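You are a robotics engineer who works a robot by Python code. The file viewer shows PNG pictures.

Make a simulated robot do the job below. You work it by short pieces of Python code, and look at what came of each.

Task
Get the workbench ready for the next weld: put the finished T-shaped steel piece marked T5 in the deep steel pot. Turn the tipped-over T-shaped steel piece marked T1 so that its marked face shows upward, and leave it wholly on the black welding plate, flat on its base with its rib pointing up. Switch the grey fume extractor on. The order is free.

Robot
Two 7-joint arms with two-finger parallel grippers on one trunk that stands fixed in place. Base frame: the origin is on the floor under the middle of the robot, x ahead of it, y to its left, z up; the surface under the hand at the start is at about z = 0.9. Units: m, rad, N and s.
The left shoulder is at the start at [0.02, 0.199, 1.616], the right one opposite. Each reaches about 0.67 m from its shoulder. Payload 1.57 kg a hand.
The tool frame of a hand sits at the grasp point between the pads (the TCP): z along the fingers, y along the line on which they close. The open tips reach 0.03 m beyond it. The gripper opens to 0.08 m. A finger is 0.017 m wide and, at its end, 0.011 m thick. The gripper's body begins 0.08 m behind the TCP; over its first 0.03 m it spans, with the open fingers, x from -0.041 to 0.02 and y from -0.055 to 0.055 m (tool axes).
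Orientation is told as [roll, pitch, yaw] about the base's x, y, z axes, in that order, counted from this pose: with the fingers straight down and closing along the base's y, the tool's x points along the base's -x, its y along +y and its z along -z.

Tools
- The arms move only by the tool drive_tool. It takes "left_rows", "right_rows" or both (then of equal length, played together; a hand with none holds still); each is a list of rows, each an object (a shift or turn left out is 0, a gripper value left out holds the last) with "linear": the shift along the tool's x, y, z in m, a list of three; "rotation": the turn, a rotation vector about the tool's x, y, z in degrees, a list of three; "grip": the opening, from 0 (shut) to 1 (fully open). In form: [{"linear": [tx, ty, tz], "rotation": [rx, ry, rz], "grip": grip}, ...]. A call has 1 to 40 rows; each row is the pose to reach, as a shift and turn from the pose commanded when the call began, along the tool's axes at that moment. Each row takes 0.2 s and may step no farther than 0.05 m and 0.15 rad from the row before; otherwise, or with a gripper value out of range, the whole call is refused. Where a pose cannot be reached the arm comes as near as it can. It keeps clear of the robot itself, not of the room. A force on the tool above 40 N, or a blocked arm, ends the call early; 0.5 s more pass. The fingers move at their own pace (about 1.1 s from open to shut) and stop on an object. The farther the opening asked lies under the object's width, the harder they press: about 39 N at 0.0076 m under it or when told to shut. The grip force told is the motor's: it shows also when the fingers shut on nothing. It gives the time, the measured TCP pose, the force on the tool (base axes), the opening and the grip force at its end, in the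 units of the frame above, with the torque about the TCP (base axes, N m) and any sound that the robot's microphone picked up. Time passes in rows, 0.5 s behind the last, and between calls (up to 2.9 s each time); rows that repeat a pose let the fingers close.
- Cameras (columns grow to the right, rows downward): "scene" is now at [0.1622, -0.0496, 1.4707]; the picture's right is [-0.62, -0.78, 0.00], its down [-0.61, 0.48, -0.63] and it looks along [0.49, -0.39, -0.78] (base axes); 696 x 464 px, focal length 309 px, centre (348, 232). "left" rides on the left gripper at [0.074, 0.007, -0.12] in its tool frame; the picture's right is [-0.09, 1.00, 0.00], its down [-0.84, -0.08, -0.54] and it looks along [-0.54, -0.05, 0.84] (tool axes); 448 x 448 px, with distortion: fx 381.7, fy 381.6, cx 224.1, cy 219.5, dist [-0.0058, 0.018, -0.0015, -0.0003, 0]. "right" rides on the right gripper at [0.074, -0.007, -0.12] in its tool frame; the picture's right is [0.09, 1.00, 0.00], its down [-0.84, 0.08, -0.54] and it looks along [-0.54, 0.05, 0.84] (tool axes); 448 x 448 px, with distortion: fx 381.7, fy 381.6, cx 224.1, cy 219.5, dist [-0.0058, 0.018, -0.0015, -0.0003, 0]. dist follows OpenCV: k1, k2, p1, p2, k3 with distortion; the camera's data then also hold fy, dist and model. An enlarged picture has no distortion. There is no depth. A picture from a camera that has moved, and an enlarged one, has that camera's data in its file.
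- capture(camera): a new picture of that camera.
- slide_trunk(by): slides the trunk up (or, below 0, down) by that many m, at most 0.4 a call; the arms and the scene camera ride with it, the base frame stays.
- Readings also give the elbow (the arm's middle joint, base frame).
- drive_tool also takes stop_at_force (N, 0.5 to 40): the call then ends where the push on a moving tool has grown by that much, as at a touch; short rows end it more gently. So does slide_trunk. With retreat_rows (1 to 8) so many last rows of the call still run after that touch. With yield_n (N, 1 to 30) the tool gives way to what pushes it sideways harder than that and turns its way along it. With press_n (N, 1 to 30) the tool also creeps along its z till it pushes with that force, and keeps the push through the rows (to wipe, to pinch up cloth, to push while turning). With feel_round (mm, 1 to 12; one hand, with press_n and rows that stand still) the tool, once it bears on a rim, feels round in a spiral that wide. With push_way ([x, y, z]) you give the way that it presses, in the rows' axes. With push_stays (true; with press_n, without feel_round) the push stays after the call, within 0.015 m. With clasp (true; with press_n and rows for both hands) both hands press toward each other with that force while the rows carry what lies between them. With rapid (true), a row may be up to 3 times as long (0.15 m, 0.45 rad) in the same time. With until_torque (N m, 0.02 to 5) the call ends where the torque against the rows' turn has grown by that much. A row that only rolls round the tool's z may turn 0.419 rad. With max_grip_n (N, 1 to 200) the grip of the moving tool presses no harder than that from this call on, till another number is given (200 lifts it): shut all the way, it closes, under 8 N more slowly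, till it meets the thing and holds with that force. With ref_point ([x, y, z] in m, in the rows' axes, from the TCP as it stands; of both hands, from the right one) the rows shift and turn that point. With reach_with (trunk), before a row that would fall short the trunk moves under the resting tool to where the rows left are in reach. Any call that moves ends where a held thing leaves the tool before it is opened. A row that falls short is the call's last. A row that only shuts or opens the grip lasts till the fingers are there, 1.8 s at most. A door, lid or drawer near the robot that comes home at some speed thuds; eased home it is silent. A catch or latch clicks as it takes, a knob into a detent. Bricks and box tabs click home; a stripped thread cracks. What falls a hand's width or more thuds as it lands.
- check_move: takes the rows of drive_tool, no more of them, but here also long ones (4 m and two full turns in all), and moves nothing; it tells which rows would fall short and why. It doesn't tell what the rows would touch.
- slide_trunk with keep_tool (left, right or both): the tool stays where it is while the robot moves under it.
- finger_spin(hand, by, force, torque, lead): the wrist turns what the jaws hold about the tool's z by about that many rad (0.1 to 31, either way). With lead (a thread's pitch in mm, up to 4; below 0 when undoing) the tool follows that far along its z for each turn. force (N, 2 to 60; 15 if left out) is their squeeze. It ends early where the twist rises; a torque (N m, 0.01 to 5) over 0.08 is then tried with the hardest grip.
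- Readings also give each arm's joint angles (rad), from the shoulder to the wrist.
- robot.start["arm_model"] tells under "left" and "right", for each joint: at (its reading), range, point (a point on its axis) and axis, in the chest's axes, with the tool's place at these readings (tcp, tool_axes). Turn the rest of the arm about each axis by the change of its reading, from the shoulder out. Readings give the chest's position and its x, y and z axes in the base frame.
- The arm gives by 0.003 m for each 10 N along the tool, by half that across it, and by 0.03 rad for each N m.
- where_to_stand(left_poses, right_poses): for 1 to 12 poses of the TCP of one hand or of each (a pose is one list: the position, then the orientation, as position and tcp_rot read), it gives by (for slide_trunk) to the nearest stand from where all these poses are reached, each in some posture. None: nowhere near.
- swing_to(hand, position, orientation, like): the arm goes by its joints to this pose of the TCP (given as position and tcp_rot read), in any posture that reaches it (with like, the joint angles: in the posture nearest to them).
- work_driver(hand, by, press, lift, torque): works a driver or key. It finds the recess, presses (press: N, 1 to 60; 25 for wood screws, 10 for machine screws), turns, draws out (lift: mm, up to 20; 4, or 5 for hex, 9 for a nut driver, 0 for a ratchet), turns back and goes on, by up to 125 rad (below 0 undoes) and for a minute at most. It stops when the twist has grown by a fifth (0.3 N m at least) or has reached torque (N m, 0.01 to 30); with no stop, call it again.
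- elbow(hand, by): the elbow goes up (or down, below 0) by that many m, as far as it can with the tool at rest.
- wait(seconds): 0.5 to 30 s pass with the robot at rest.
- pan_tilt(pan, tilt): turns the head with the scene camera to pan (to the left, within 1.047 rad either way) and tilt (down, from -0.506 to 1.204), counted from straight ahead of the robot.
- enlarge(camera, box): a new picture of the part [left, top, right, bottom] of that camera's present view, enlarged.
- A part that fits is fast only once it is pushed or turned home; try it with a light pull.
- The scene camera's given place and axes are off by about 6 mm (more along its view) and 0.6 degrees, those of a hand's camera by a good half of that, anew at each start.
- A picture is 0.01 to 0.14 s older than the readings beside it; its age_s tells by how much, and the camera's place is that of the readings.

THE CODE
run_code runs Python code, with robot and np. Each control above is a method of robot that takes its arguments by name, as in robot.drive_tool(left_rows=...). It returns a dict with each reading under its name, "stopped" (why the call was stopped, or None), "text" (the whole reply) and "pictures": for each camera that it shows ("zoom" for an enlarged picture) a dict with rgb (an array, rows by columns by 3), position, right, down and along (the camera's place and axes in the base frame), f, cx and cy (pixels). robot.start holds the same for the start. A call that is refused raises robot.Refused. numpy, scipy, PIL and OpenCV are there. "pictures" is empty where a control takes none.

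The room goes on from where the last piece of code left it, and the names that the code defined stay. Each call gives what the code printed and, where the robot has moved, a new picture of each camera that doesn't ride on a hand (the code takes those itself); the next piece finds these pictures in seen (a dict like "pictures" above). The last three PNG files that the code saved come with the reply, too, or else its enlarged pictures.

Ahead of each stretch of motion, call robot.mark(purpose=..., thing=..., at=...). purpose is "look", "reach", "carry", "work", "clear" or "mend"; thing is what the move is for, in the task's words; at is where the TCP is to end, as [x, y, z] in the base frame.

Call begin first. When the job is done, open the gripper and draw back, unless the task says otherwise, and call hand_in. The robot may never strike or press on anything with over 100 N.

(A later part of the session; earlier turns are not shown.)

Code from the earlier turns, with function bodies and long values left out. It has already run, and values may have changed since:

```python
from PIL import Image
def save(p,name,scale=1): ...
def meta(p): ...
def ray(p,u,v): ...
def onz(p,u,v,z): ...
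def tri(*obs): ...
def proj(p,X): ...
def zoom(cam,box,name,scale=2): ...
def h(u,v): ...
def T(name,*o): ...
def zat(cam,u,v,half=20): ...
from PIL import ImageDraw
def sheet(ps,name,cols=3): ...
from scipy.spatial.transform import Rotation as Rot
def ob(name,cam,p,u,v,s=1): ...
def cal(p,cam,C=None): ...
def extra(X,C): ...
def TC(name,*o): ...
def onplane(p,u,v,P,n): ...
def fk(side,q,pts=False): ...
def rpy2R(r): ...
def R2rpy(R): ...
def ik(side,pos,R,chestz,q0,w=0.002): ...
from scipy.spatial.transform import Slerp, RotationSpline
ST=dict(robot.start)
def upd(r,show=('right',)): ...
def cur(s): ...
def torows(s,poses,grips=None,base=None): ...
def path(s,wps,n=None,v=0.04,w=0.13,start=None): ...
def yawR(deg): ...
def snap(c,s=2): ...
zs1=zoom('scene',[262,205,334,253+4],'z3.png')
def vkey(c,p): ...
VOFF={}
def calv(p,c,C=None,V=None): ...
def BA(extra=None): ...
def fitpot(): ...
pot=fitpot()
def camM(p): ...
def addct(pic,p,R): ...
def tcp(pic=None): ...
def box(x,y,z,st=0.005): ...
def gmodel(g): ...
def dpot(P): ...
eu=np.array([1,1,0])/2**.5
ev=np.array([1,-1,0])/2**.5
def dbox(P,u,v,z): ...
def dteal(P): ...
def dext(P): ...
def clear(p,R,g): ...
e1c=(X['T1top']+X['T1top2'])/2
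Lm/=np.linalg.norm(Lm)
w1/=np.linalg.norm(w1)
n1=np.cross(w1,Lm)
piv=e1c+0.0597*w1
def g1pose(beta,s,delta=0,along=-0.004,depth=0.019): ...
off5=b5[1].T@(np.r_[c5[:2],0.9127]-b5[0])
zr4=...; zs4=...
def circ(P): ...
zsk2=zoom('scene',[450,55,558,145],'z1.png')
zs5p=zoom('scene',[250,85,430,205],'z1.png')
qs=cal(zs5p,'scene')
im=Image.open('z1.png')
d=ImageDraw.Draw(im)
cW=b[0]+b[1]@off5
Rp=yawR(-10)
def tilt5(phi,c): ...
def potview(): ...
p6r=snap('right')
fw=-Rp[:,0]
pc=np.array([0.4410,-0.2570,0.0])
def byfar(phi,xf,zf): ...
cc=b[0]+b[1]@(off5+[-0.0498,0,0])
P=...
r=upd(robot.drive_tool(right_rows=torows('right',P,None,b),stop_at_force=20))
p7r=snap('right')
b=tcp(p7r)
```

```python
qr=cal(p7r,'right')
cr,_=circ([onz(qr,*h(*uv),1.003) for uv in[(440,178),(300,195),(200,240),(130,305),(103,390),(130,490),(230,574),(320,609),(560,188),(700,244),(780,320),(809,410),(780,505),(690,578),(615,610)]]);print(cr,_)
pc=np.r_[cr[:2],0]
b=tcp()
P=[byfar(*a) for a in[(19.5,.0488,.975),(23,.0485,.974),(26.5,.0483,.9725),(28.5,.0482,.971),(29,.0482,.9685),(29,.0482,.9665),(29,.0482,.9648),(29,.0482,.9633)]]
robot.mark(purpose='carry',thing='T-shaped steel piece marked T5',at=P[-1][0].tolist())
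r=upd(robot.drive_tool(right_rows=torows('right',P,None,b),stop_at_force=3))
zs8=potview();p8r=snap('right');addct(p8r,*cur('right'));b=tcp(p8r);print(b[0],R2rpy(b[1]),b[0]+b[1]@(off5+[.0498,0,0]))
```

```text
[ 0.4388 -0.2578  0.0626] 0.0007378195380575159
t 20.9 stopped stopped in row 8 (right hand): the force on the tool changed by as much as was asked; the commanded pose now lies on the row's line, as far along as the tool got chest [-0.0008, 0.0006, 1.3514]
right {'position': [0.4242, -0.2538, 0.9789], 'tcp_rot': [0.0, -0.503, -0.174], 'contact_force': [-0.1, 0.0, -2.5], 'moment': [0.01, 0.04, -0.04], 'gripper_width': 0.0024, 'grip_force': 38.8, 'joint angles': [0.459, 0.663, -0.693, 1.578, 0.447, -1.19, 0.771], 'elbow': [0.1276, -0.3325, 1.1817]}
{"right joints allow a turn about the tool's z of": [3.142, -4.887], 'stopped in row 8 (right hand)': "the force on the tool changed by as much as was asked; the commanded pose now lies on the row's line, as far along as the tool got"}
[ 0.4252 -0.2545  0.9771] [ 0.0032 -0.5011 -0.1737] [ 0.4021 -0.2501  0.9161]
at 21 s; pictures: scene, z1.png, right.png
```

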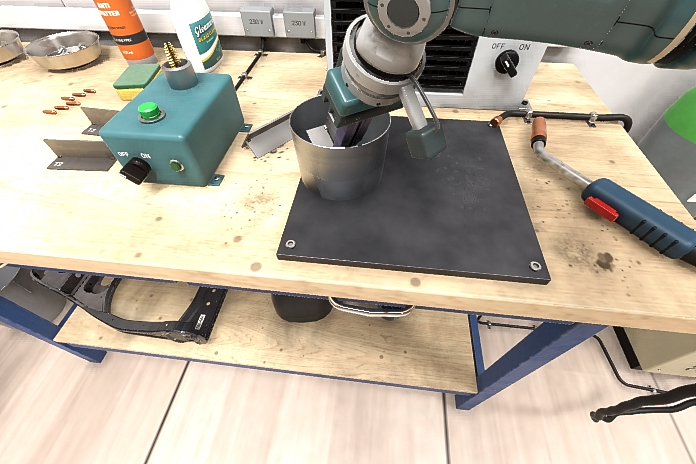

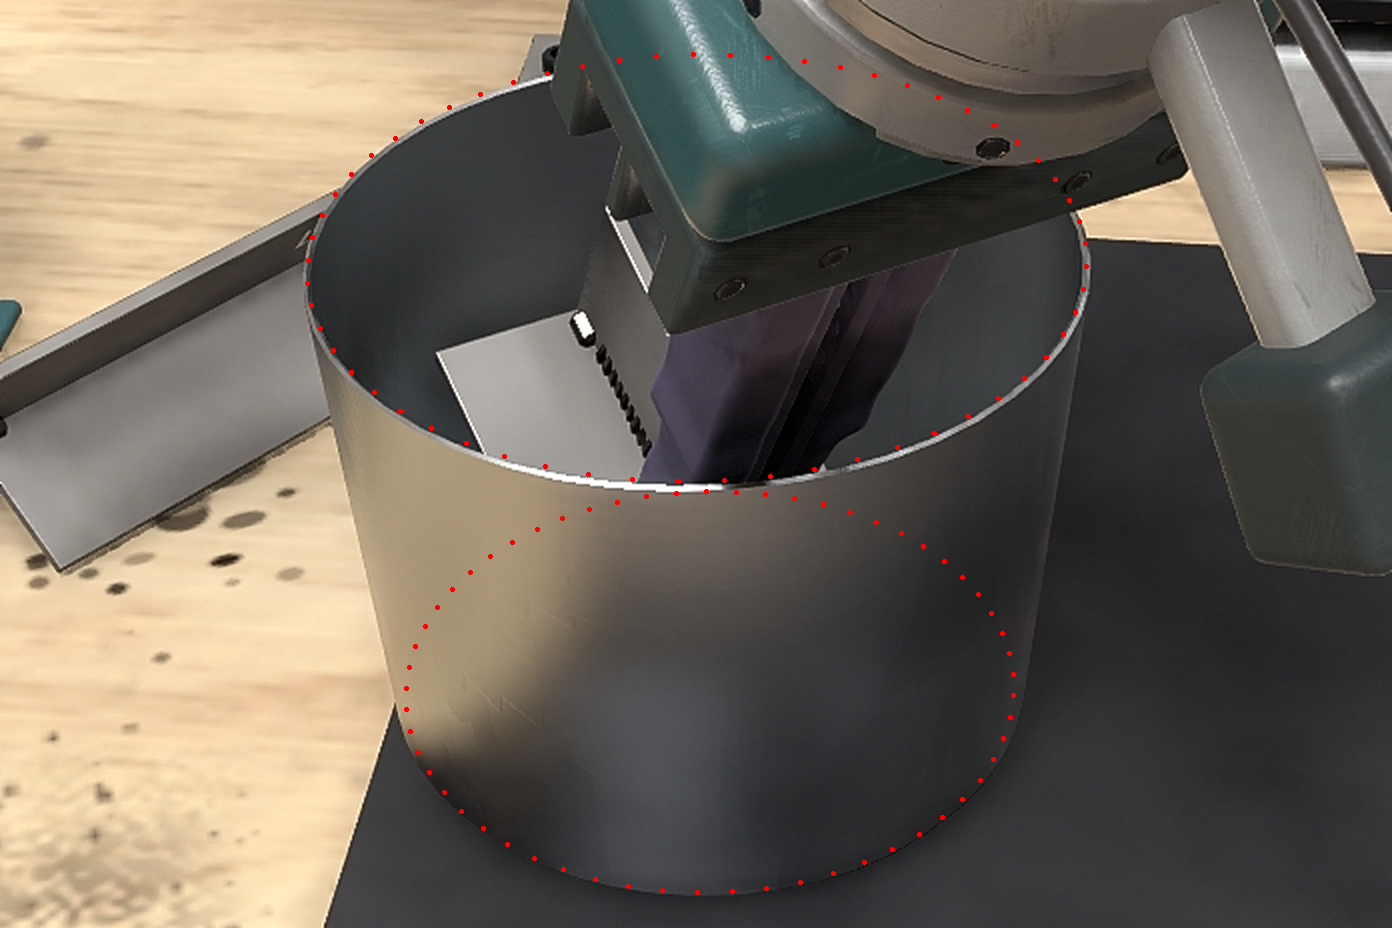

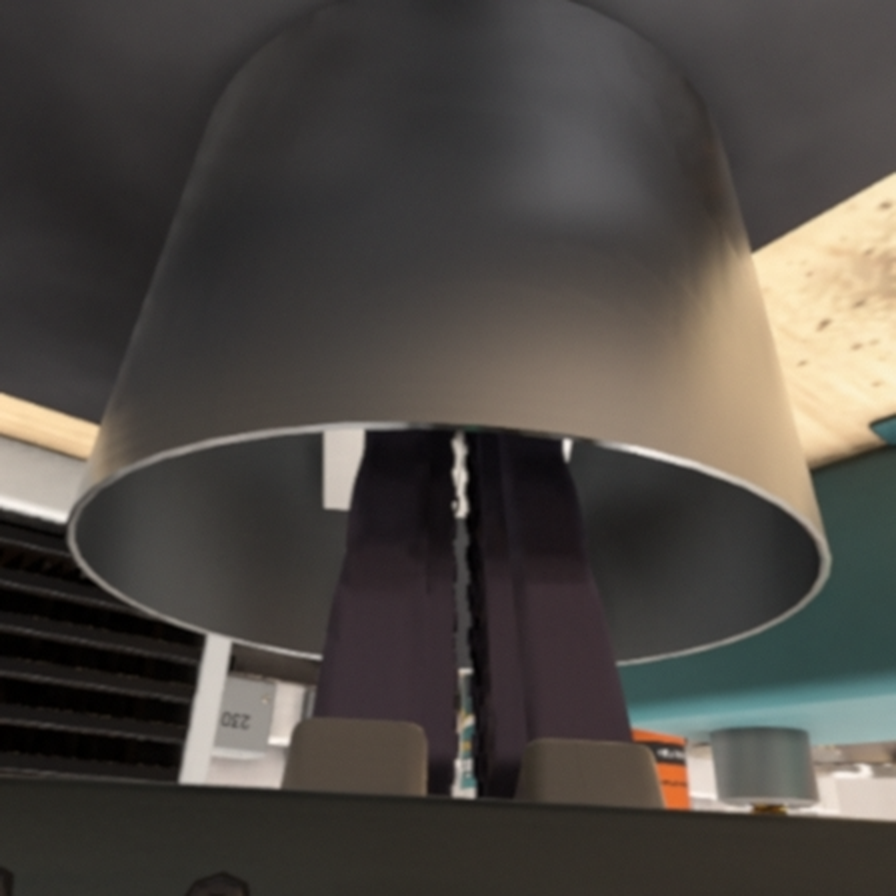

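```python
ob('boltFL','right',zr4,240,653,2);ob('tab1','right',zr4,884,540,2);ob('cornFL','right',zr4,251,688,2);ob('T1top','right',zr4,696,661,2);ob('T1tip','right',zr4,665,570,2)
ob('hA','right',zr4,251,104,2);ob('hA','scene',zs4,996,475,2);ob('hB','right',zr4,644,140,2);ob('hB','scene',zs4,671,590,2);ob('hE','right',zr4,458,167,2);ob('hE','scene',zs4,839,354,2)
ob('tab2','scene',zs4,21,476,2);ob('T1top','scene',zs4,45,560,2);ob('T1top2','scene',zs4,400,360,2)
for n,uv in dict(mark0=(610,351),mark1=(638,398),O_on=(765,208),O_off=(501,197),footbolt=(815,704)).items(): ob(n,'scene',zsk2,*uv,2)
X=BA(extra)
for n in ['T1top','T1top2','T1tip','T1bot','boltFL','tab1','cornFL','cornNL','cornNR','mark0','mark1','O_on','O_off']: print(n,X[n])
def t1geom():
    global e1c,Lm,w1,n1,piv
    e1c=(X['T1top']+X['T1top2'])/2;Lm=X['T1top2']-X['T1top'];Lm[2]=0;Lm/=np.linalg.norm(Lm)
    w1=X['T1bot']-X['T1top'];w1-=Lm*(w1@Lm);w1/=np.linalg.norm(w1);n1=np.cross(w1,Lm);piv=e1c+0.0597*w1;print(e1c,Lm,w1,n1,np.degrees(np.arcsin(-w1[2])))
t1geom()
pot0=pot.copy();pot[:2]=[0.4400,-0.2573]
gp,gR=g1pose(31,1,0.5,-0.021);print(gp,R2rpy(gR),clear(gp,gR,0.02))
pre=gp-0.05*gR[:,2];DZ=0.11
for dz in(0,0.03,0.06,DZ): print(dz,clear(pre+[0,0,dz],gR,0.02))
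b=tcp()
def slerp(Ra,Rb,f): return Slerp([0,1],Rot.from_matrix([Ra,Rb]))(f).as_matrix()
P=[b]+path('right',[(b[0]+[0.002,0,0.045],b[1]),(b[0]+[0.012,0.004,0.085],slerp(b[1],gR,0.08)),(pre+[0,0,DZ],gR)],start=b,v=0.03)
q=np.array(ST['right_joint angles'])
for p,R in P:
    q,e=ik('right',p,R,1.3514,q);c=clear(p,R,.02);print(p,q.round(2),round(e,4),{k:min(v[:3]) for k,v in c.items()})
rows=torows('right',P,[0.22]*len(P),b)
print(robot.check_move(right_rows=rows)['text'])
```

```text
cost 25.207096569078185 {'scene': array([ 0.002 ,  0.0005, -0.0125, -0.001 , -0.0088,  0.0007]), 'left': array([-0.0007, -0.0003, -0.0026,  0.0027, -0.0029, -0.0017]), 'right': array([-0.0002, -0.0012,  0.0047, -0.0001, -0.0074,  0.003 ])}
T1top [ 0.5697 -0.1794  0.946 ]
T1top2 [ 0.5844 -0.2775  0.9461]
T1tip [ 0.5645 -0.1801  0.9025]
T1bot [ 0.6084 -0.1735  0.9017]
boltFL [ 0.5788 -0.3318  0.9166]
tab1 [ 0.555  -0.1084  0.9071]
cornFL [ 0.5989 -0.3317  0.9128]
cornNL [ 0.3735 -0.1072  0.9127]
cornNR [ 0.1526 -0.3294  0.9129]
mark0 [ 0.4069 -0.5605  1.0024]
mark1 [ 0.4018 -0.5662  0.9945]
O_on [ 0.4095 -0.601   1.0128]
O_off [ 0.4398 -0.5705  1.0128]
[ 0.577  -0.2284  0.946 ] [ 0.1485 -0.9889  0.    ] [ 0.6554  0.0984 -0.7489] [-0.7406 -0.1112 -0.6627] 48.491723530634545
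[ 0.5677 -0.193   0.9514] [-0.7926  0.3992  1.3443] {'fing': [0.032, 0.03, 0.159, 0.002], 'body': [0.019, 0.027, 0.212, 0.039], 'wrist': [0.039, 0.064, 0.247, 0.094], 'cam': [0.025, 0.118, 0.182, 0.114]}
0 {'fing': [0.036, 0.042, 0.188, 0.035], 'body': [0.032, 0.057, 0.244, 0.071], 'wrist': [0.079, 0.11, 0.283, 0.126], 'cam': [0.059, 0.144, 0.219, 0.147]}
0.03 {'fing': [0.037, 0.046, 0.188, 0.065], 'body': [0.046, 0.079, 0.244, 0.101], 'wrist': [0.101, 0.131, 0.283, 0.156], 'cam': [0.088, 0.164, 0.219, 0.177]}
0.06 {'fing': [0.047, 0.062, 0.188, 0.095], 'body': [0.071, 0.102, 0.244, 0.131], 'wrist': [0.126, 0.153, 0.283, 0.186], 'cam': [0.117, 0.185, 0.219, 0.207]}
0.11 {'fing': [0.079, 0.096, 0.188, 0.145], 'body': [0.116, 0.14, 0.244, 0.181], 'wrist': [0.169, 0.194, 0.283, 0.236], 'cam': [0.166, 0.222, 0.219, 0.257]}
[ 0.4252 -0.2545  0.9771] [ 0.46  0.66 -0.69  1.57  0.45 -1.18  0.77] 0.0 {'fing': 0.0, 'body': 0.034, 'wrist': 0.094, 'cam': 0.061}
[ 0.4253 -0.2545  0.9864] [ 0.47  0.68 -0.68  1.61  0.46 -1.22  0.77] 0.0 {'fing': 0.0, 'body': 0.044, 'wrist': 0.102, 'cam': 0.068}
[ 0.4263 -0.2545  1.009 ] [ 0.49  0.7  -0.67  1.67  0.49 -1.29  0.78] 0.0 {'fing': 0.0, 'body': 0.066, 'wrist': 0.12, 'cam': 0.085}
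[ 0.4296 -0.2538  1.0381] [ 0.56  0.72 -0.67  1.73  0.53 -1.4   0.74] 0.0 {'fing': 0.003, 'body': 0.094, 'wrist': 0.145, 'cam': 0.11}
[ 0.4376 -0.2503  1.0624] [ 0.65  0.7  -0.7   1.73  0.55 -1.49  0.66] 0.0 {'fing': 0.026, 'body': 0.116, 'wrist': 0.166, 'cam': 0.128}
[ 0.4449 -0.2466  1.0678] [ 0.72  0.67 -0.75  1.7   0.53 -1.52  0.56] 0.0 {'fing': 0.03, 'body': 0.117, 'wrist': 0.169, 'cam': 0.129}
[ 0.4521 -0.2426  1.0726] [ 0.78  0.64 -0.81  1.66  0.51 -1.55  0.47] 0.0 {'fing': 0.033, 'body': 0.118, 'wrist': 0.172, 'cam': 0.131}
[ 0.4595 -0.2382  1.0768] [ 0.83  0.61 -0.87  1.62  0.49 -1.56  0.37] 0.0 {'fing': 0.036, 'body': 0.118, 'wrist': 0.174, 'cam': 0.132}
[ 0.4668 -0.2335  1.0804] [ 0.88  0.58 -0.92  1.58  0.47 -1.57  0.28] 0.0 {'fing': 0.039, 'body': 0.118, 'wrist': 0.175, 'cam': 0.135}
[ 0.4742 -0.2284  1.0835] [ 0.93  0.55 -0.98  1.53  0.45 -1.58  0.19] 0.0 {'fing': 0.042, 'body': 0.118, 'wrist': 0.176, 'cam': 0.137}
[ 0.4816 -0.2229  1.0862] [ 0.97  0.51 -1.03  1.49  0.43 -1.58  0.1 ] 0.0 {'fing': 0.045, 'body': 0.117, 'wrist': 0.176, 'cam': 0.141}
[ 0.4891 -0.217   1.0884] [ 1.01  0.48 -1.08  1.44  0.41 -1.57  0.01] 0.0 {'fing': 0.047, 'body': 0.116, 'wrist': 0.175, 'cam': 0.146}
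[ 0.4967 -0.2107  1.0901] [ 1.04  0.44 -1.14  1.39  0.39 -1.56 -0.08] 0.0 {'fing': 0.049, 'body': 0.116, 'wrist': 0.175, 'cam': 0.152}
[ 0.5042 -0.2039  1.0915] [ 1.07  0.4  -1.19  1.34  0.37 -1.54 -0.17] 0.0 {'fing': 0.053, 'body': 0.115, 'wrist': 0.174, 'cam': 0.156}
[ 0.5119 -0.1968  1.0925] [ 1.1   0.37 -1.24  1.29  0.35 -1.51 -0.26] 0.0 {'fing': 0.057, 'body': 0.115, 'wrist': 0.173, 'cam': 0.159}
[ 0.5196 -0.1892  1.0932] [ 1.12  0.33 -1.29  1.23  0.33 -1.49 -0.35] 0.0 {'fing': 0.063, 'body': 0.116, 'wrist': 0.171, 'cam': 0.161}
[ 0.5274 -0.1811  1.0936] [ 1.14  0.29 -1.33  1.18  0.32 -1.45 -0.44] 0.0 {'fing': 0.07, 'body': 0.116, 'wrist': 0.17, 'cam': 0.164}
[ 0.5335 -0.1745  1.0938] [ 1.16  0.25 -1.37  1.13  0.31 -1.42 -0.51] 0.0 {'fing': 0.077, 'body': 0.116, 'wrist': 0.169, 'cam': 0.166}
[ 0.536  -0.1717  1.0938] [ 1.16  0.24 -1.38  1.11  0.31 -1.41 -0.54] 0.0 {'fing': 0.079, 'body': 0.116, 'wrist': 0.169, 'cam': 0.166}
every row is in reach
at 21 s; pictures: scene
```

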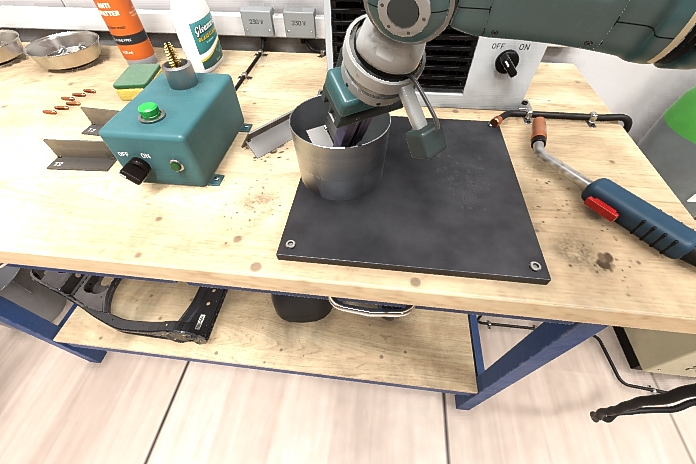

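```python
b=tcp()
P=[b]+path('right',[(b[0]+[0.002,0,0.045],b[1]),(b[0]+[0.012,0.004,0.085],slerp(b[1],gR,0.08))],start=b,v=0.03)
robot.mark(purpose='clear',thing='T-shaped steel piece marked T5',at=P[-1][0].tolist())
r=upd(robot.drive_tool(right_rows=torows('right',P,[0.23]*len(P),b)))
assert r['stopped'] is None and r['right_contact_force'][2]>-1.5
p9r=robot.capture(camera='right')['pictures']['right'];save(p9r,'z1.png',2);addct(p9r,*cur('right'));b=tcp(p9r)
P=path('right',[(pre+[0,0,DZ],gR)],start=b)
robot.mark(purpose='reach',thing='T-shaped steel piece marked T1',at=gp.tolist())
r=upd(robot.drive_tool(right_rows=torows('right',P,None,b)))
p10r=snap('right');addct(p10r,*cur('right'));b=tcp(p10r);print(b[0],R2rpy(b[1]))
p10l=snap('left')
```

```text
t 23.0 stopped None chest [-0.0007, 0.0005, 1.3515]
right {'position': [0.4354, -0.2509, 1.0625], 'tcp_rot': [-0.117, -0.495, -0.013], 'contact_force': [0.4, 0.0, -0.9], 'moment': [0.01, 0.0, 0.01], 'gripper_width': 0.0184, 'grip_force': 0.1, 'joint angles': [0.641, 0.702, -0.686, 1.752, 0.538, -1.492, 0.663], 'elbow': [0.1512, -0.3421, 1.2059]}
{"right joints allow a turn about the tool's z of": [3.316, -4.189]}
t 26.4 stopped None chest [-0.0007, 0.0005, 1.3515]
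right {'position': [0.5369, -0.1728, 1.0928], 'tcp_rot': [-0.791, 0.4, 1.342], 'contact_force': [-0.5, -0.1, 0.3], 'moment': [0.02, -0.03, 0.01], 'gripper_width': 0.0184, 'grip_force': 0.2, 'joint angles': [1.154, 0.236, -1.363, 1.1, 0.29, -1.407, -0.553], 'elbow': [0.2386, -0.2318, 1.258]}
{"right joints allow a turn about the tool's z of": [4.189, -2.793]}
[ 0.5355 -0.1723  1.0921] [-0.7918  0.4014  1.3451]
at 26 s; pictures: scene, z1.png, right.png, left.png
```

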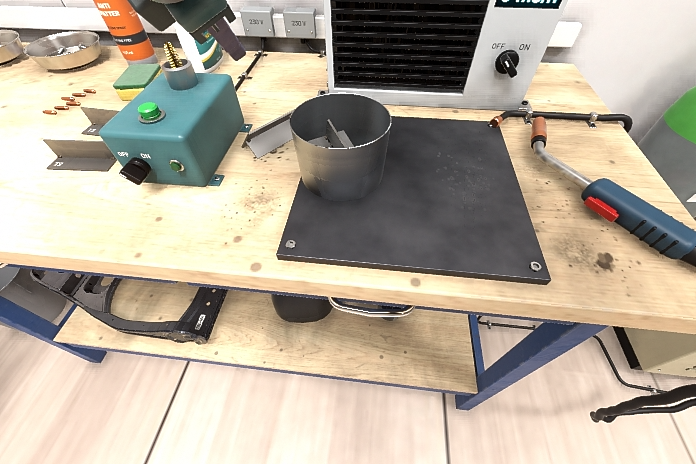

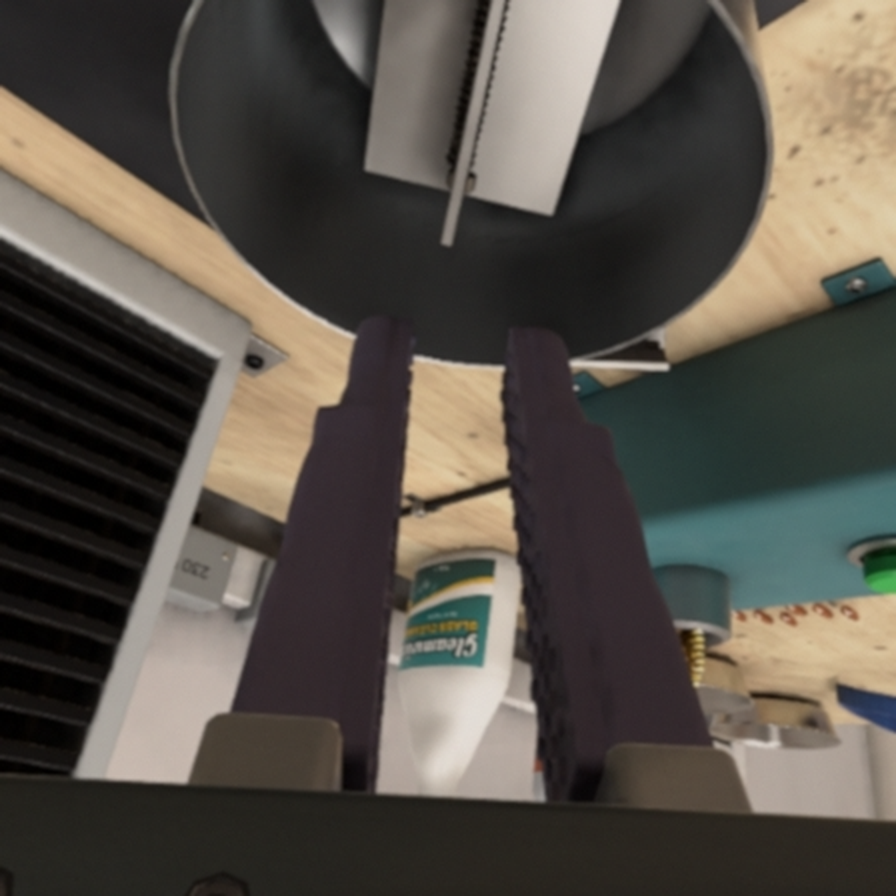

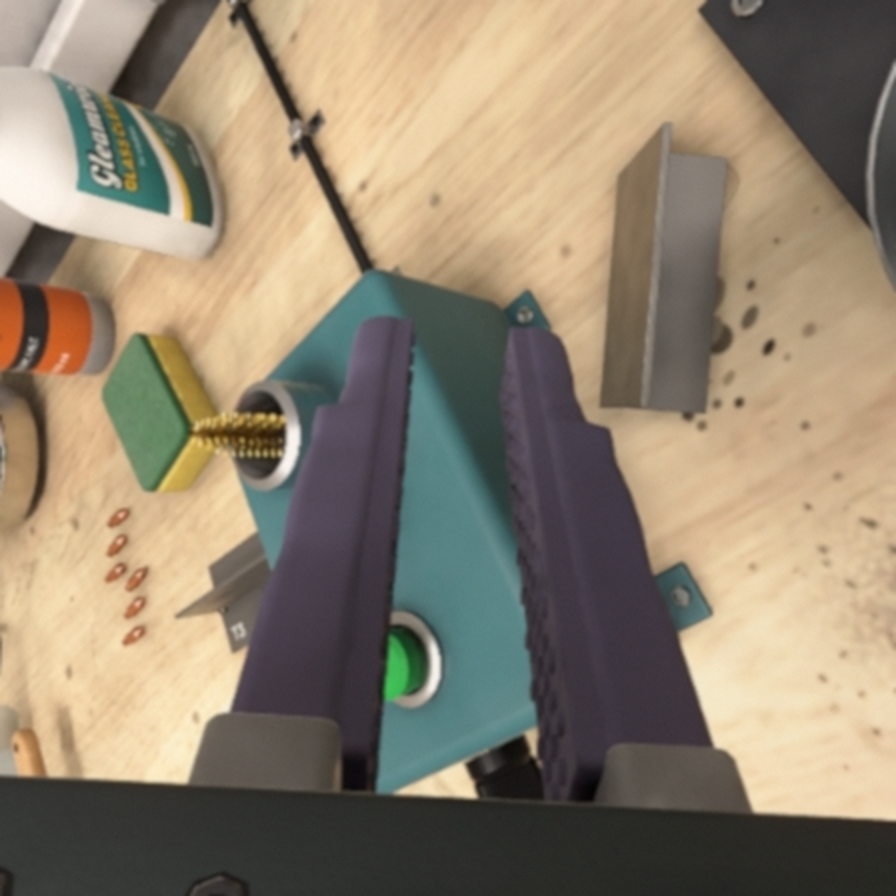

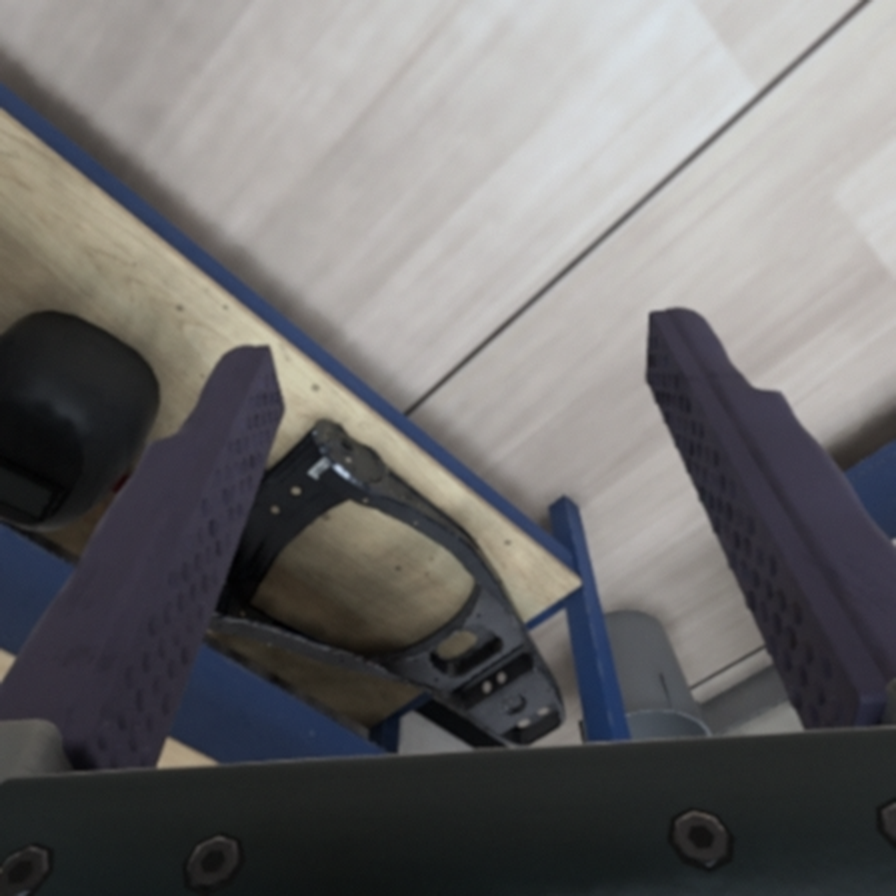

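```python
zr10=zoom('right',[240,45,410,215],'z1.png')
r=upd(robot.slide_trunk(by=-0.107))
p11r=snap('right');addct(p11r,*cur('right'));b=tcp(p11r);print(b[0],R2rpy(b[1]))
zs11=zoom('scene',[150,0,420,180],'z2.png')
```

```text
t 28.3 stopped None chest [0.0001, 0.0009, 1.2438]
right {'position': [0.537, -0.1729, 0.9863], 'tcp_rot': [-0.791, 0.4, 1.341], 'contact_force': [0.3, -0.1, -0.2], 'moment': [-0.03, 0.0, -0.01], 'gripper_width': 0.0184, 'grip_force': 0.1, 'joint angles': [1.171, 0.241, -1.391, 1.103, 0.314, -1.407, -0.536], 'elbow': [0.2404, -0.2298, 1.1565]}
[ 0.5364 -0.1724  0.9862] [-0.7935  0.3998  1.3422]
at 28 s; pictures: scene, z1.png, right.png, z2.png
```

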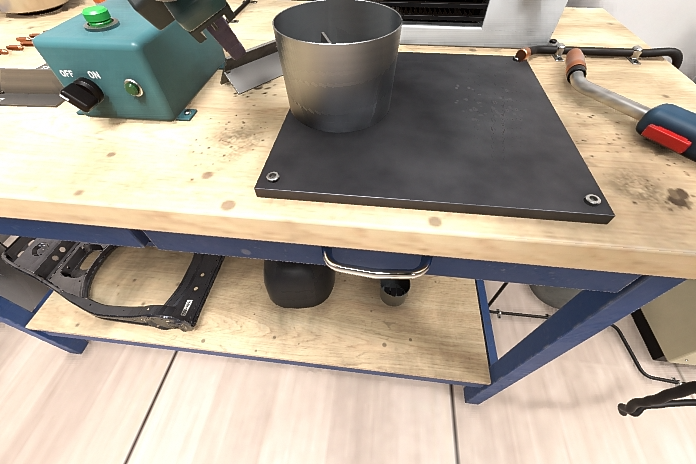

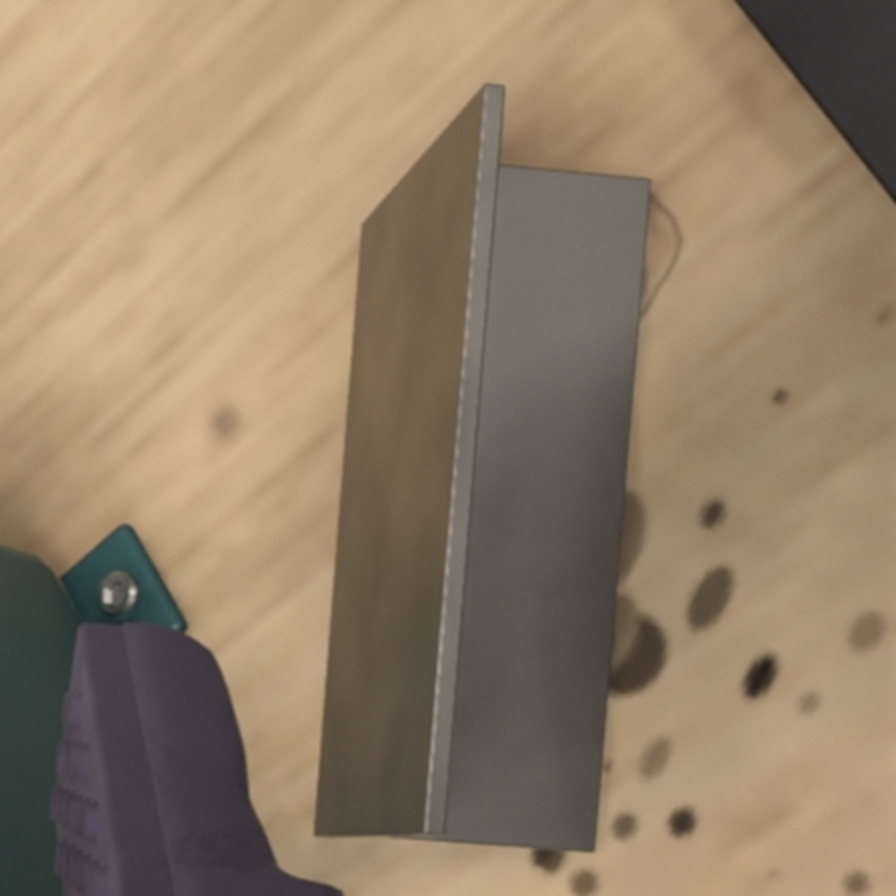

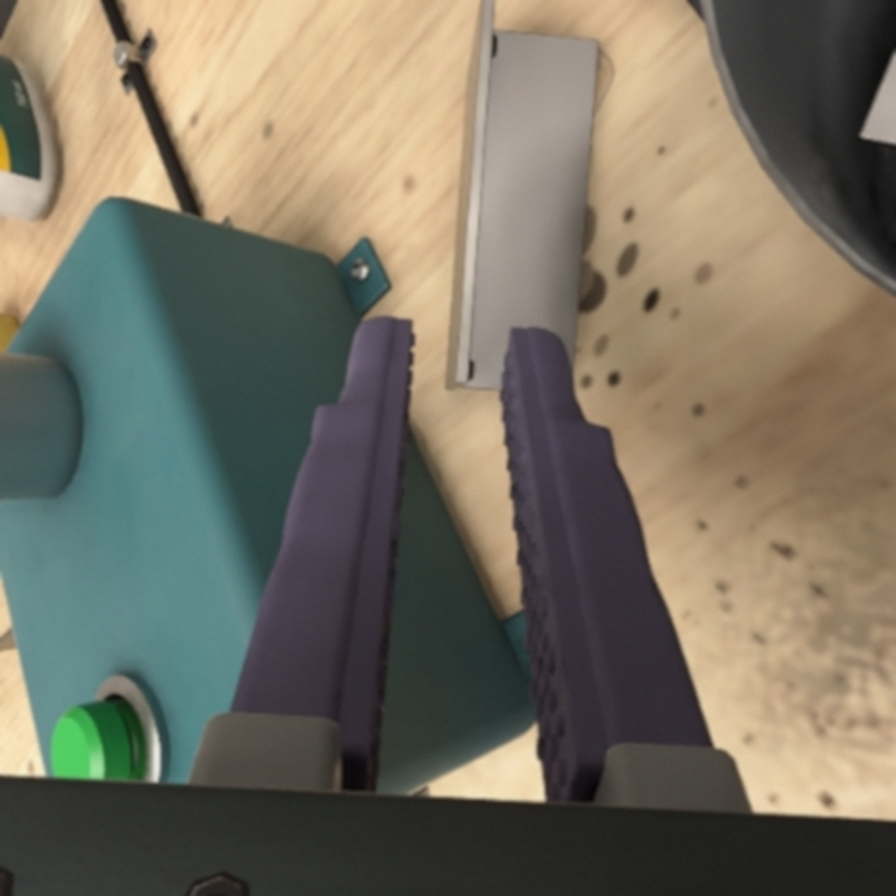

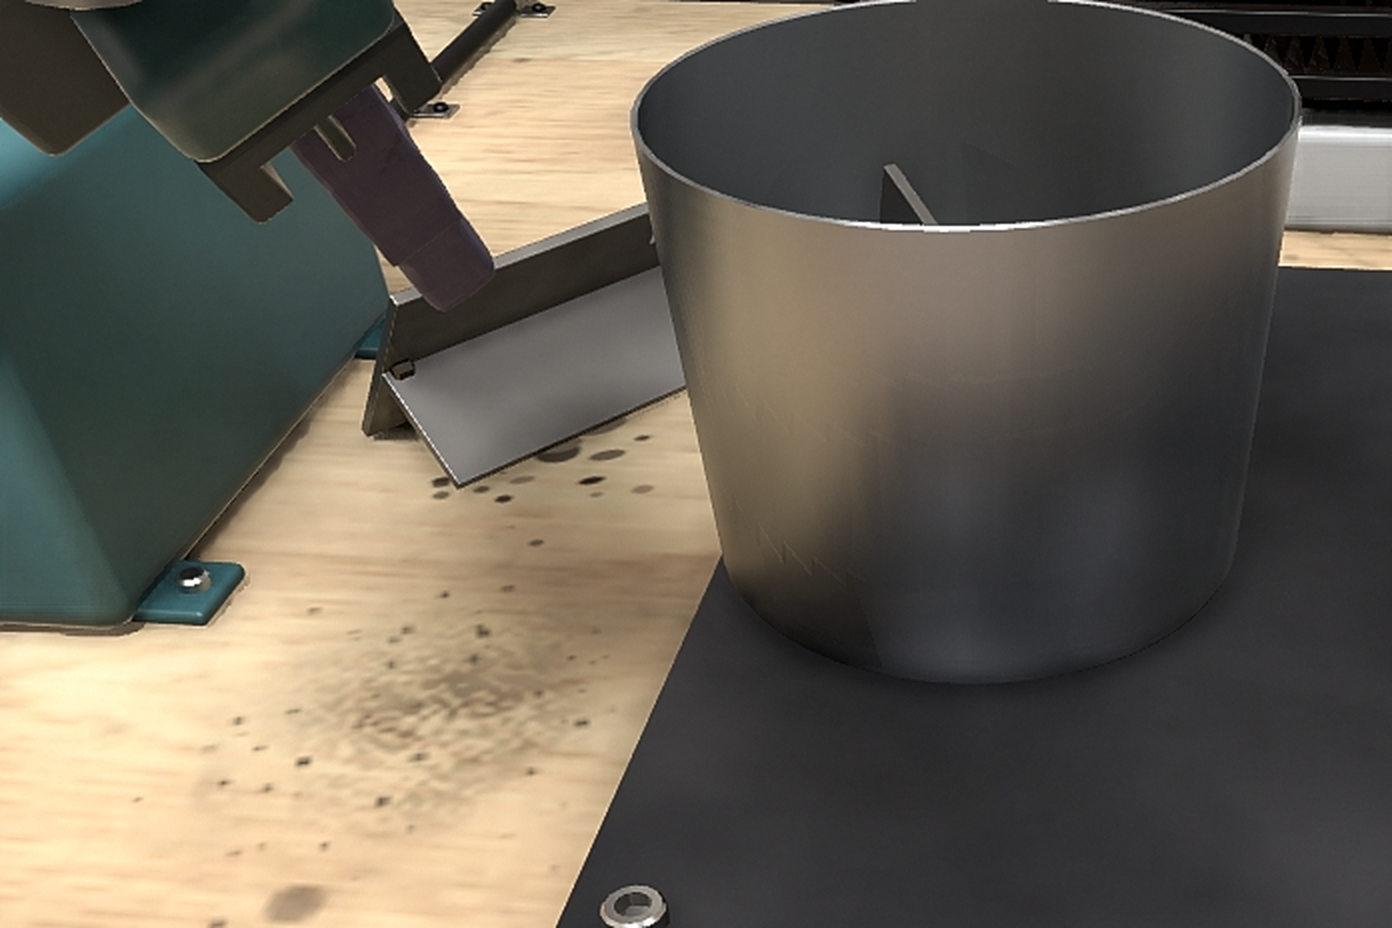

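```python
for n,uv in dict(T1top=(434,833),T1top2=(495,85),T1tip=(595,851),T1bot=(315,835),tab2=(118,593),spot2=(225,423)).items(): ob(n,'right',zr10,*uv,2)
for n,uv in dict(tab1=(681,597),cornFL=(699,9)).items(): ob(n,'right',p10r,*uv,2)
for n,uv in dict(T1top=(461,382),tab2=(360,271),spot2=(408,183),T1bot=(447,387)).items(): ob(n,'right',p11r,*uv,2)
ob('T1tip2','right',zr10,650,180,2);ob('T1tip2','right',p11r,598,41,2);ob('T1tip2','scene',zs1,1039,413,2)
for n,uv in dict(T1top=(394,298),T1tip=(457,484),tab1=(191,574),boltNL=(633,903)).items(): ob(n,'scene',zs11,*uv,2)
def extra(X,C): return [(X['T1tip'][2]-X['spot'][2]-0.002)/0.001,(X['T1bot'][2]-X['spot'][2]-0.002)/0.001]
X=BA(extra)
for n in ['T1top','T1top2','T1tip','T1tip2','T1bot','boltFL','tab1','cornFL','cornNL','cornNR','mark0','mark1','O_on','O_off']: print(n,X[n])
print(VOFF[vkey('right',p11r)])
X['T1bot']=X['T1bot']+0.0013*n1   # that corner was picked on the outer face
t1geom()
gp,gR=g1pose(31,1,0.3,-0.021);print(gp,R2rpy(gR),clear(gp,gR,0.0184))
b=tcp(p11r);print('in tool',b[1].T@(gp-b[0]),np.degrees(Rot.from_matrix(b[1].T@gR).as_rotvec()))
for n in['T1top','T1top2','T1bot']: print(n,b[1].T@(X[n]-b[0]))
P=path('right',[(gp,gR)],start=b,v=0.018);P+=[P[-1]];G=[None]*(len(P)-1)+[0]
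print(robot.check_move(right_rows=torows('right',P,G,b))['text'])
print(ik('right',gp,gR,1.244,np.array(ST['right_joint angles'])))
```

```text
cost 41.80021214069034 {'scene': array([ 0.0021,  0.0012, -0.0121, -0.0004, -0.0083,  0.001 ]), 'left': array([-0.0007, -0.0007, -0.0021,  0.0024, -0.0032, -0.0014]), 'right': array([-0.0001, -0.0018,  0.0051, -0.0003, -0.0082,  0.0033])}
T1top [ 0.569  -0.1795  0.9459]
T1top2 [ 0.5839 -0.2775  0.9458]
T1tip [ 0.5636 -0.1802  0.9023]
T1tip2 [ 0.5783 -0.2786  0.9022]
T1bot [ 0.6094 -0.1739  0.9007]
boltFL [ 0.5783 -0.3318  0.9164]
tab1 [ 0.5545 -0.1085  0.9068]
cornFL [ 0.5988 -0.3319  0.9122]
cornNL [ 0.3733 -0.1073  0.9122]
cornNR [ 0.1524 -0.3293  0.9124]
mark0 [ 0.4065 -0.5603  1.0021]
mark1 [ 0.4013 -0.566   0.9943]
O_on [ 0.409  -0.6008  1.0126]
O_off [ 0.4393 -0.5703  1.0125]
[-0.0006 -0.0001  0.0002  0.0002  0.0001  0.0001]
[ 0.5765 -0.2285  0.9459] [ 0.1504 -0.9886  0.    ] [ 0.6465  0.0984 -0.7566] [-0.7479 -0.1138 -0.6539] 49.16115210088137
[ 0.5669 -0.1931  0.9512] [-0.7843  0.4022  1.3495] {'fing': [0.031, 0.03, 0.159, 0.003], 'body': [0.018, 0.027, 0.212, 0.039], 'wrist': [0.04, 0.064, 0.247, 0.094], 'cam': [0.025, 0.118, 0.181, 0.115]}
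in tool [-0.0014  0.0025  0.0507] [-0.3637 -0.178  -0.3687]
T1top [-0.0161  0.0029  0.0496]
T1top2 [0.0687 0.0028 0.101 ]
T1bot [-0.0471  0.0031  0.102 ]
every row is in reach
(array([ 1.1576,  0.089 , -1.3962,  0.6353,  0.3192, -1.0906, -0.6199]), np.float64(7.149609566090352e-05))
at 28 s; pictures: scene
```

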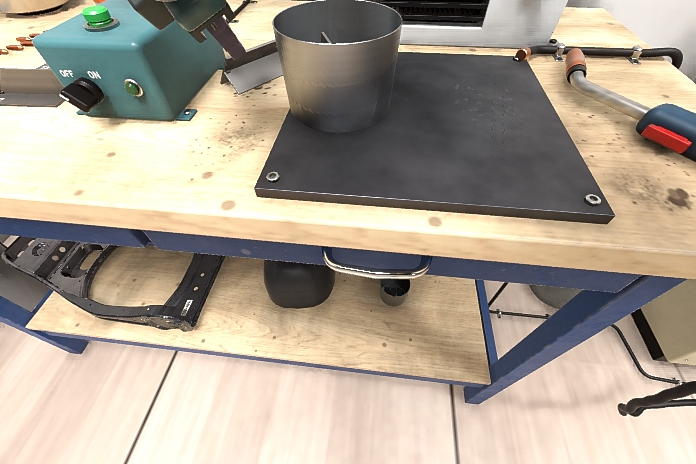

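```python
p,R=b;q=cal(p11r,'right')
ty=np.mean([(R.T@(onplane(q,*h(*uv),p+0.03*R[:,2],R[:,2])-p))[1] for uv in[(411,319),(512,327)]])
fy=(R.T@(onplane(q,*h(461,382),p+0.0496*R[:,2],R[:,2])-p))[1];print(ty,fy)
gp2=gp+gR[:,1]*((fy-ty)-0.0029-0.0003);print(gp2)
P=path('right',[(gp2,gR)],start=b,v=0.018);P+=[P[-1]];G=[None]*(len(P)-1)+[0]
robot.mark(purpose='reach',thing='T-shaped steel piece marked T1',at=gp2.tolist())
r=upd(robot.drive_tool(right_rows=torows('right',P,G,b)))
p12r=snap('right');addct(p12r,*cur('right'));b=tcp(p12r);print(b[0],R2rpy(b[1]));b1=b
zs12=zoom('scene',[170,0,350,120],'z2.png')
```

```text
0.0002617719854214268 0.002566736768942831
[ 0.5676 -0.193   0.9517]
t 30.4 stopped None chest [0.0001, 0.0009, 1.2438]
right {'position': [0.5688, -0.1926, 0.9514], 'tcp_rot': [-0.778, 0.402, 1.353], 'contact_force': [-0.5, -0.2, 1.1], 'moment': [0.05, -0.07, 0.0], 'gripper_width': 0.0027, 'grip_force': 39.4, 'joint angles': [1.162, 0.077, -1.388, 0.609, 0.323, -1.082, -0.639], 'elbow': [0.2444, -0.1907, 1.1543]}
{"right joints allow a turn about the tool's z of": [4.014, -2.443]}
[ 0.5667 -0.1929  0.9519] [-0.7782  0.4035  1.3555]
at 30 s; pictures: scene, right.png, z2.png
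```

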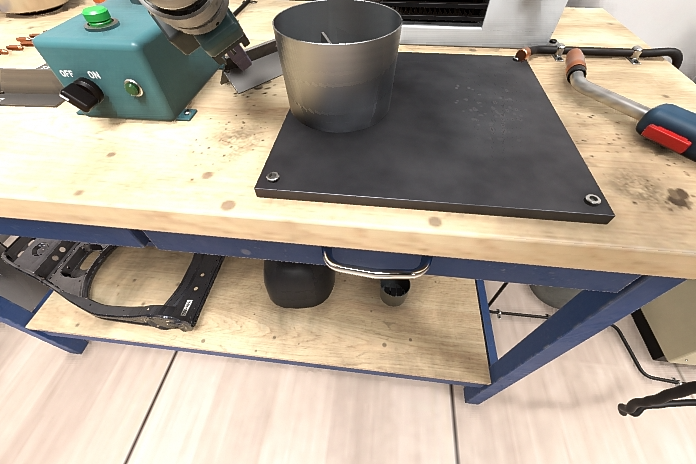

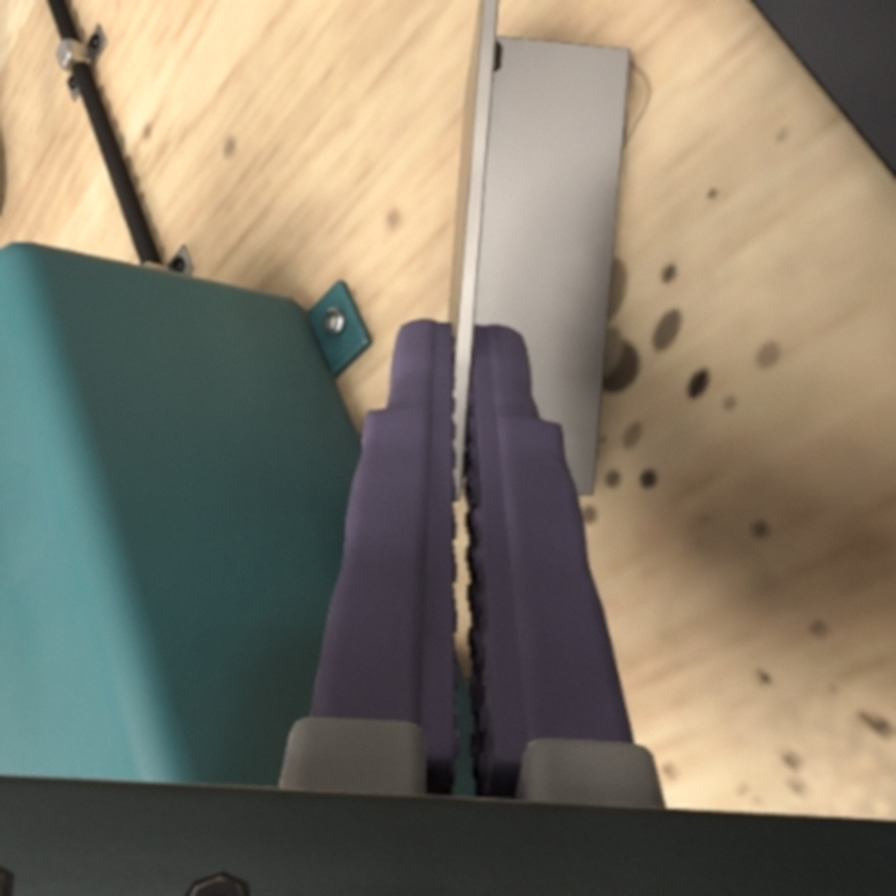

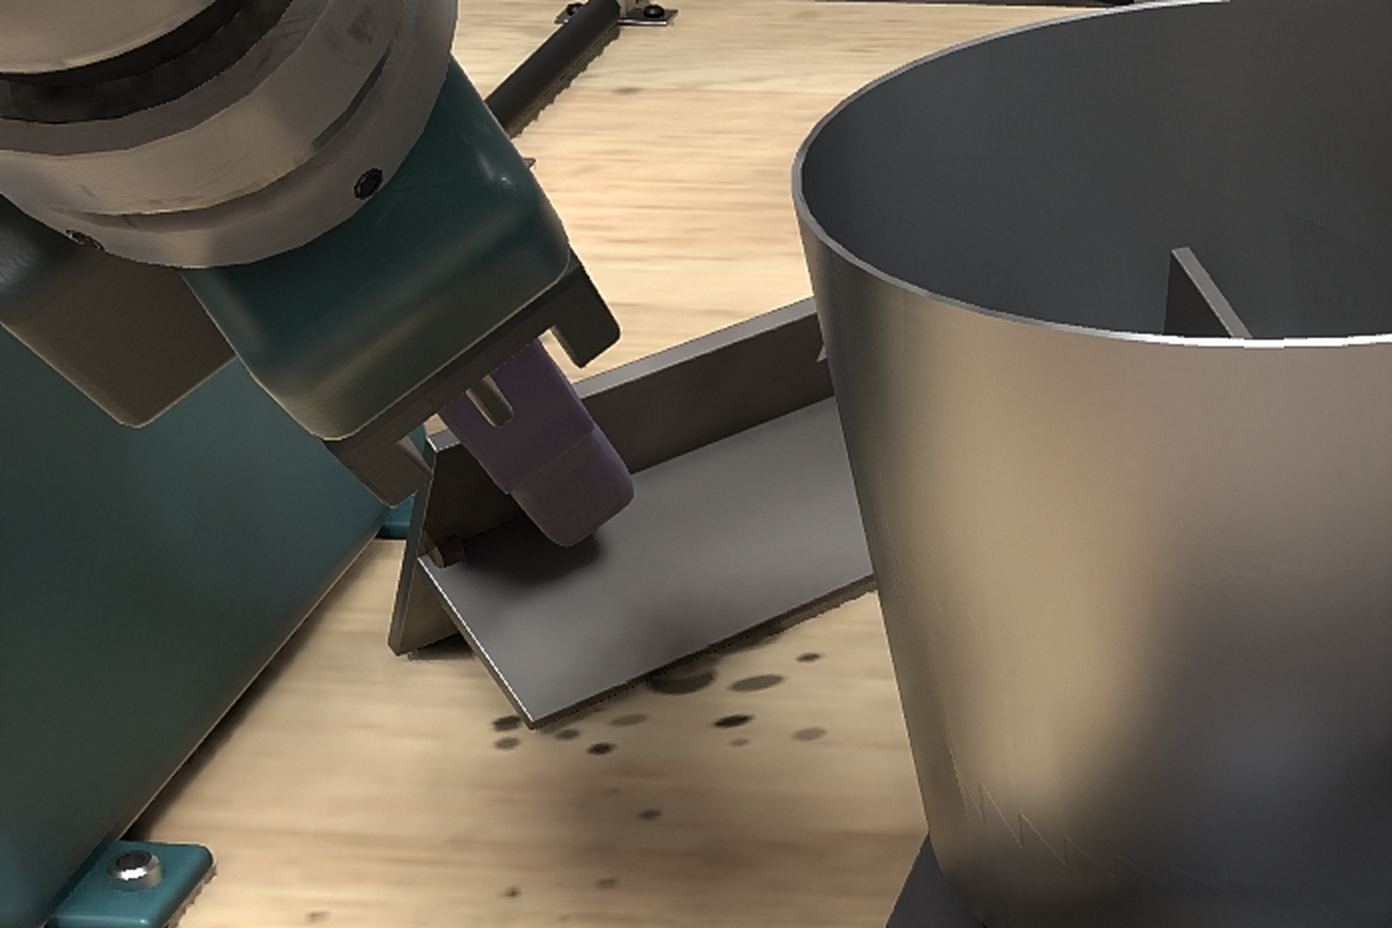

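```python
Fp=np.stack([w1,Lm,n1],1)            # piece axes in base; origin e1c
Rtp=b1[1].T@Fp;ttp=b1[1].T@(e1c-b1[0]);print(Rtp,ttp)
PC=np.vstack([box((0,.06),(-.05,.05),(-.0015,.0015),.005),box((.0285,.0315),(-.05,.05),(0,.0335),.005)])
ZP=0.9123
def place(theta,psi,ctr,dz=0):
    t=np.radians(theta);hh=np.array([np.cos(np.radians(psi)),np.sin(np.radians(psi)),0]);Z=np.array([0,0,1.])
    w=np.cos(t)*hh-np.sin(t)*Z;n=np.sin(t)*hh+np.cos(t)*Z;F=np.stack([w,np.cross(n,w),n],1)
    pv=np.r_[ctr,ZP+dz]+0.03*hh;o=pv-0.06*w+0.0015*n
    R=F@Rtp.T;return o-R@ttp,R
def clearp(p,R,g=0.003):
    c={k:min(v[:3]) for k,v in clear(p,R,g).items()};W=(PC@Rtp.T+ttp)@R.T+p
    c['pc']=np.round([dpot(W).min(),dteal(W).min(),dext(W).min(),W[:,2].min()],3).tolist();return c
kc=-0.119*eu+0.714*ev+[0,0,0.9915]
def knob(ang,tilt=0,s=1,gap=0.012,back=0):
    # ang: clockwise from up as seen from the front; s=1 camera on pointer side
    d=np.cos(np.radians(ang))*np.array([0,0,1.])-np.sin(np.radians(ang))*eu
    t=np.radians(tilt);z=np.cos(t)*ev-np.sin(t)*d;x=s*(np.cos(t)*d+np.sin(t)*ev)
    return kc-gap*ev-(0.03+back)*z,np.stack([x,np.cross(z,x),z],1)
def follow(P,cz,q,verbose=False):
    out=[]
    for p,R in P:
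        q,e=ik('right',p,R,cz,q);out.append((q,e))
    return out
q0=np.array(ST['right_joint angles'])
for psi in(-45,-65,-90):
    ctr=np.array([0.335,-0.385]);pp,pR=place(52,psi,ctr)
    print('psi',psi,pp,pR[:,2],np.degrees(Rot.from_matrix(pR@b1[1].T).magnitude()),clearp(pp,pR,0.08))
    P=path('right',[(b1[0]+[-0.03,0,0.14],b1[1]),(pp+[0,0,0.14],pR),(pp,pR)],start=b1)
    o=follow(P,1.244,q0);qp=o[-1][0];print(qp,max(e for q,e in o),fk('right',qp,True)[2][3]+[0,0,1.244])
    for s,tilt in[(1,0),(1,15),(-1,30)]:
        P=path('right',[knob(-45,tilt,s,back=0.05),knob(-45,tilt,s),knob(0,tilt,s),knob(45,tilt,s)],start=(pp,pR))
        o=follow(P,1.244,qp);print('   knob',s,tilt,o[-14][0],o[-1][0],round(max(e for q,e in o),4),fk('right',o[-1][0],True)[2][3]+[0,0,1.244])
```

```text
[[-0.5124  0.8587 -0.0075]
 [-0.0109  0.0023  0.9999]
 [ 0.8587  0.5125  0.0082]] [0.0277 0.0007 0.0251]
psi -45 [ 0.3014 -0.4033  0.9659] [ 0.7407 -0.016  -0.6716] 139.1937176369499 {'fing': 0.12, 'body': 0.167, 'wrist': 0.198, 'cam': 0.141, 'pc': [0.054, 0.311, 0.159, 0.912]}
[ 1.1558  1.8361 -1.9023  2.1052 -0.0014 -0.299  -2.6422] 6.406012811552079e-05 [-0.0189 -0.4362  1.2518]
   knob 1 0 [ 1.2469  1.0882 -2.3835  1.3026 -0.369  -1.3006 -1.1656] [ 1.0589  1.1516 -2.0701  1.3028 -0.4764 -1.2549  0.2852] 0.0 [ 0.1171 -0.408   1.1751]
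   knob 1 15 [ 1.281   1.1666 -2.1113  1.4402 -0.1024 -1.2319 -1.5231] [ 1.0736  1.3945 -1.9487  1.4453 -0.652  -0.8752  0.2641] 0.0 [ 0.0734 -0.4301  1.204 ]
   knob -1 30 [-1.1519  2.5656 -0.5533  1.307  -0.4382 -0.2817 -3.002 ] [-1.0398  1.8732 -0.0685  1.3949 -0.8998 -0.661  -2.3107] 0.1201 [ 0.0932 -0.4277  1.2567]
psi -65 [ 0.2972 -0.3907  0.9659] [ 0.6906 -0.2684 -0.6716] 124.83351416496568 {'fing': 0.108, 'body': 0.146, 'wrist': 0.171, 'cam': 0.108, 'pc': [0.057, 0.312, 0.144, 0.912]}
[ 1.1616  1.713  -1.9332  2.3138 -0.0133 -0.8815 -2.3581] 0.006671198414927081 [ 0.0075 -0.4391  1.2393]
   knob 1 0 [ 1.0183  1.1597 -2.0076  1.3025 -0.4949 -1.2457 -1.2382] [ 0.8514  1.1809 -1.7585  1.3027 -0.5634 -1.2085  0.1994] 0.0 [ 0.1031 -0.4103  1.1647]
   knob 1 15 [ 1.1291  1.1976 -1.8915  1.4431 -0.1523 -1.2171 -1.5795] [ 0.9099  1.4026 -1.752   1.4453 -0.6642 -0.856   0.2315] 0.0 [ 0.0689 -0.4304  1.2001]
   knob -1 30 [-1.1519  2.5656 -0.552   1.2993 -0.4484 -0.2687 -3.002 ] [-1.04    1.8741 -0.0696  1.3949 -0.8994 -0.6618 -2.3096] 0.1207 [ 0.0934 -0.4277  1.2568]
psi -90 [ 0.2983 -0.3742  0.9659] [ 0.5125 -0.5351 -0.6716] 108.26669712344531 {'fing': 0.087, 'body': 0.104, 'wrist': 0.128, 'cam': 0.068, 'pc': [0.071, 0.321, 0.135, 0.912]}
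[ 1.0381  1.3746 -1.7265  2.343   0.2134 -1.5387 -2.0687] 0.00815865440699 [ 0.0801 -0.4284  1.2039]
   knob 1 0 [ 0.8836  1.1781 -1.8059  1.3025 -0.5509 -1.2157 -1.2846] [ 0.7241  1.1855 -1.5735  1.3027 -0.6107 -1.1797  0.1528] 0.0 [ 0.0957 -0.4107  1.1584]
   knob 1 15 [ 0.9975  1.2109 -1.7091  1.4446 -0.1888 -1.205  -1.6256] [ 0.7639  1.4048 -1.5785  1.4453 -0.674  -0.8397  0.204 ] 0.0 [ 0.0651 -0.4304  1.1966]
   knob -1 30 [ 1.6757  0.9542 -2.5551  1.373  -2.6836  1.1918 -1.6196] [-0.3417  1.0537  0.2638  1.395  -2.5749  0.2006 -1.7143] 0.2617 [ 0.0062 -0.4102  1.1298]
at 30 s; pictures: none, as the robot has not moved
```

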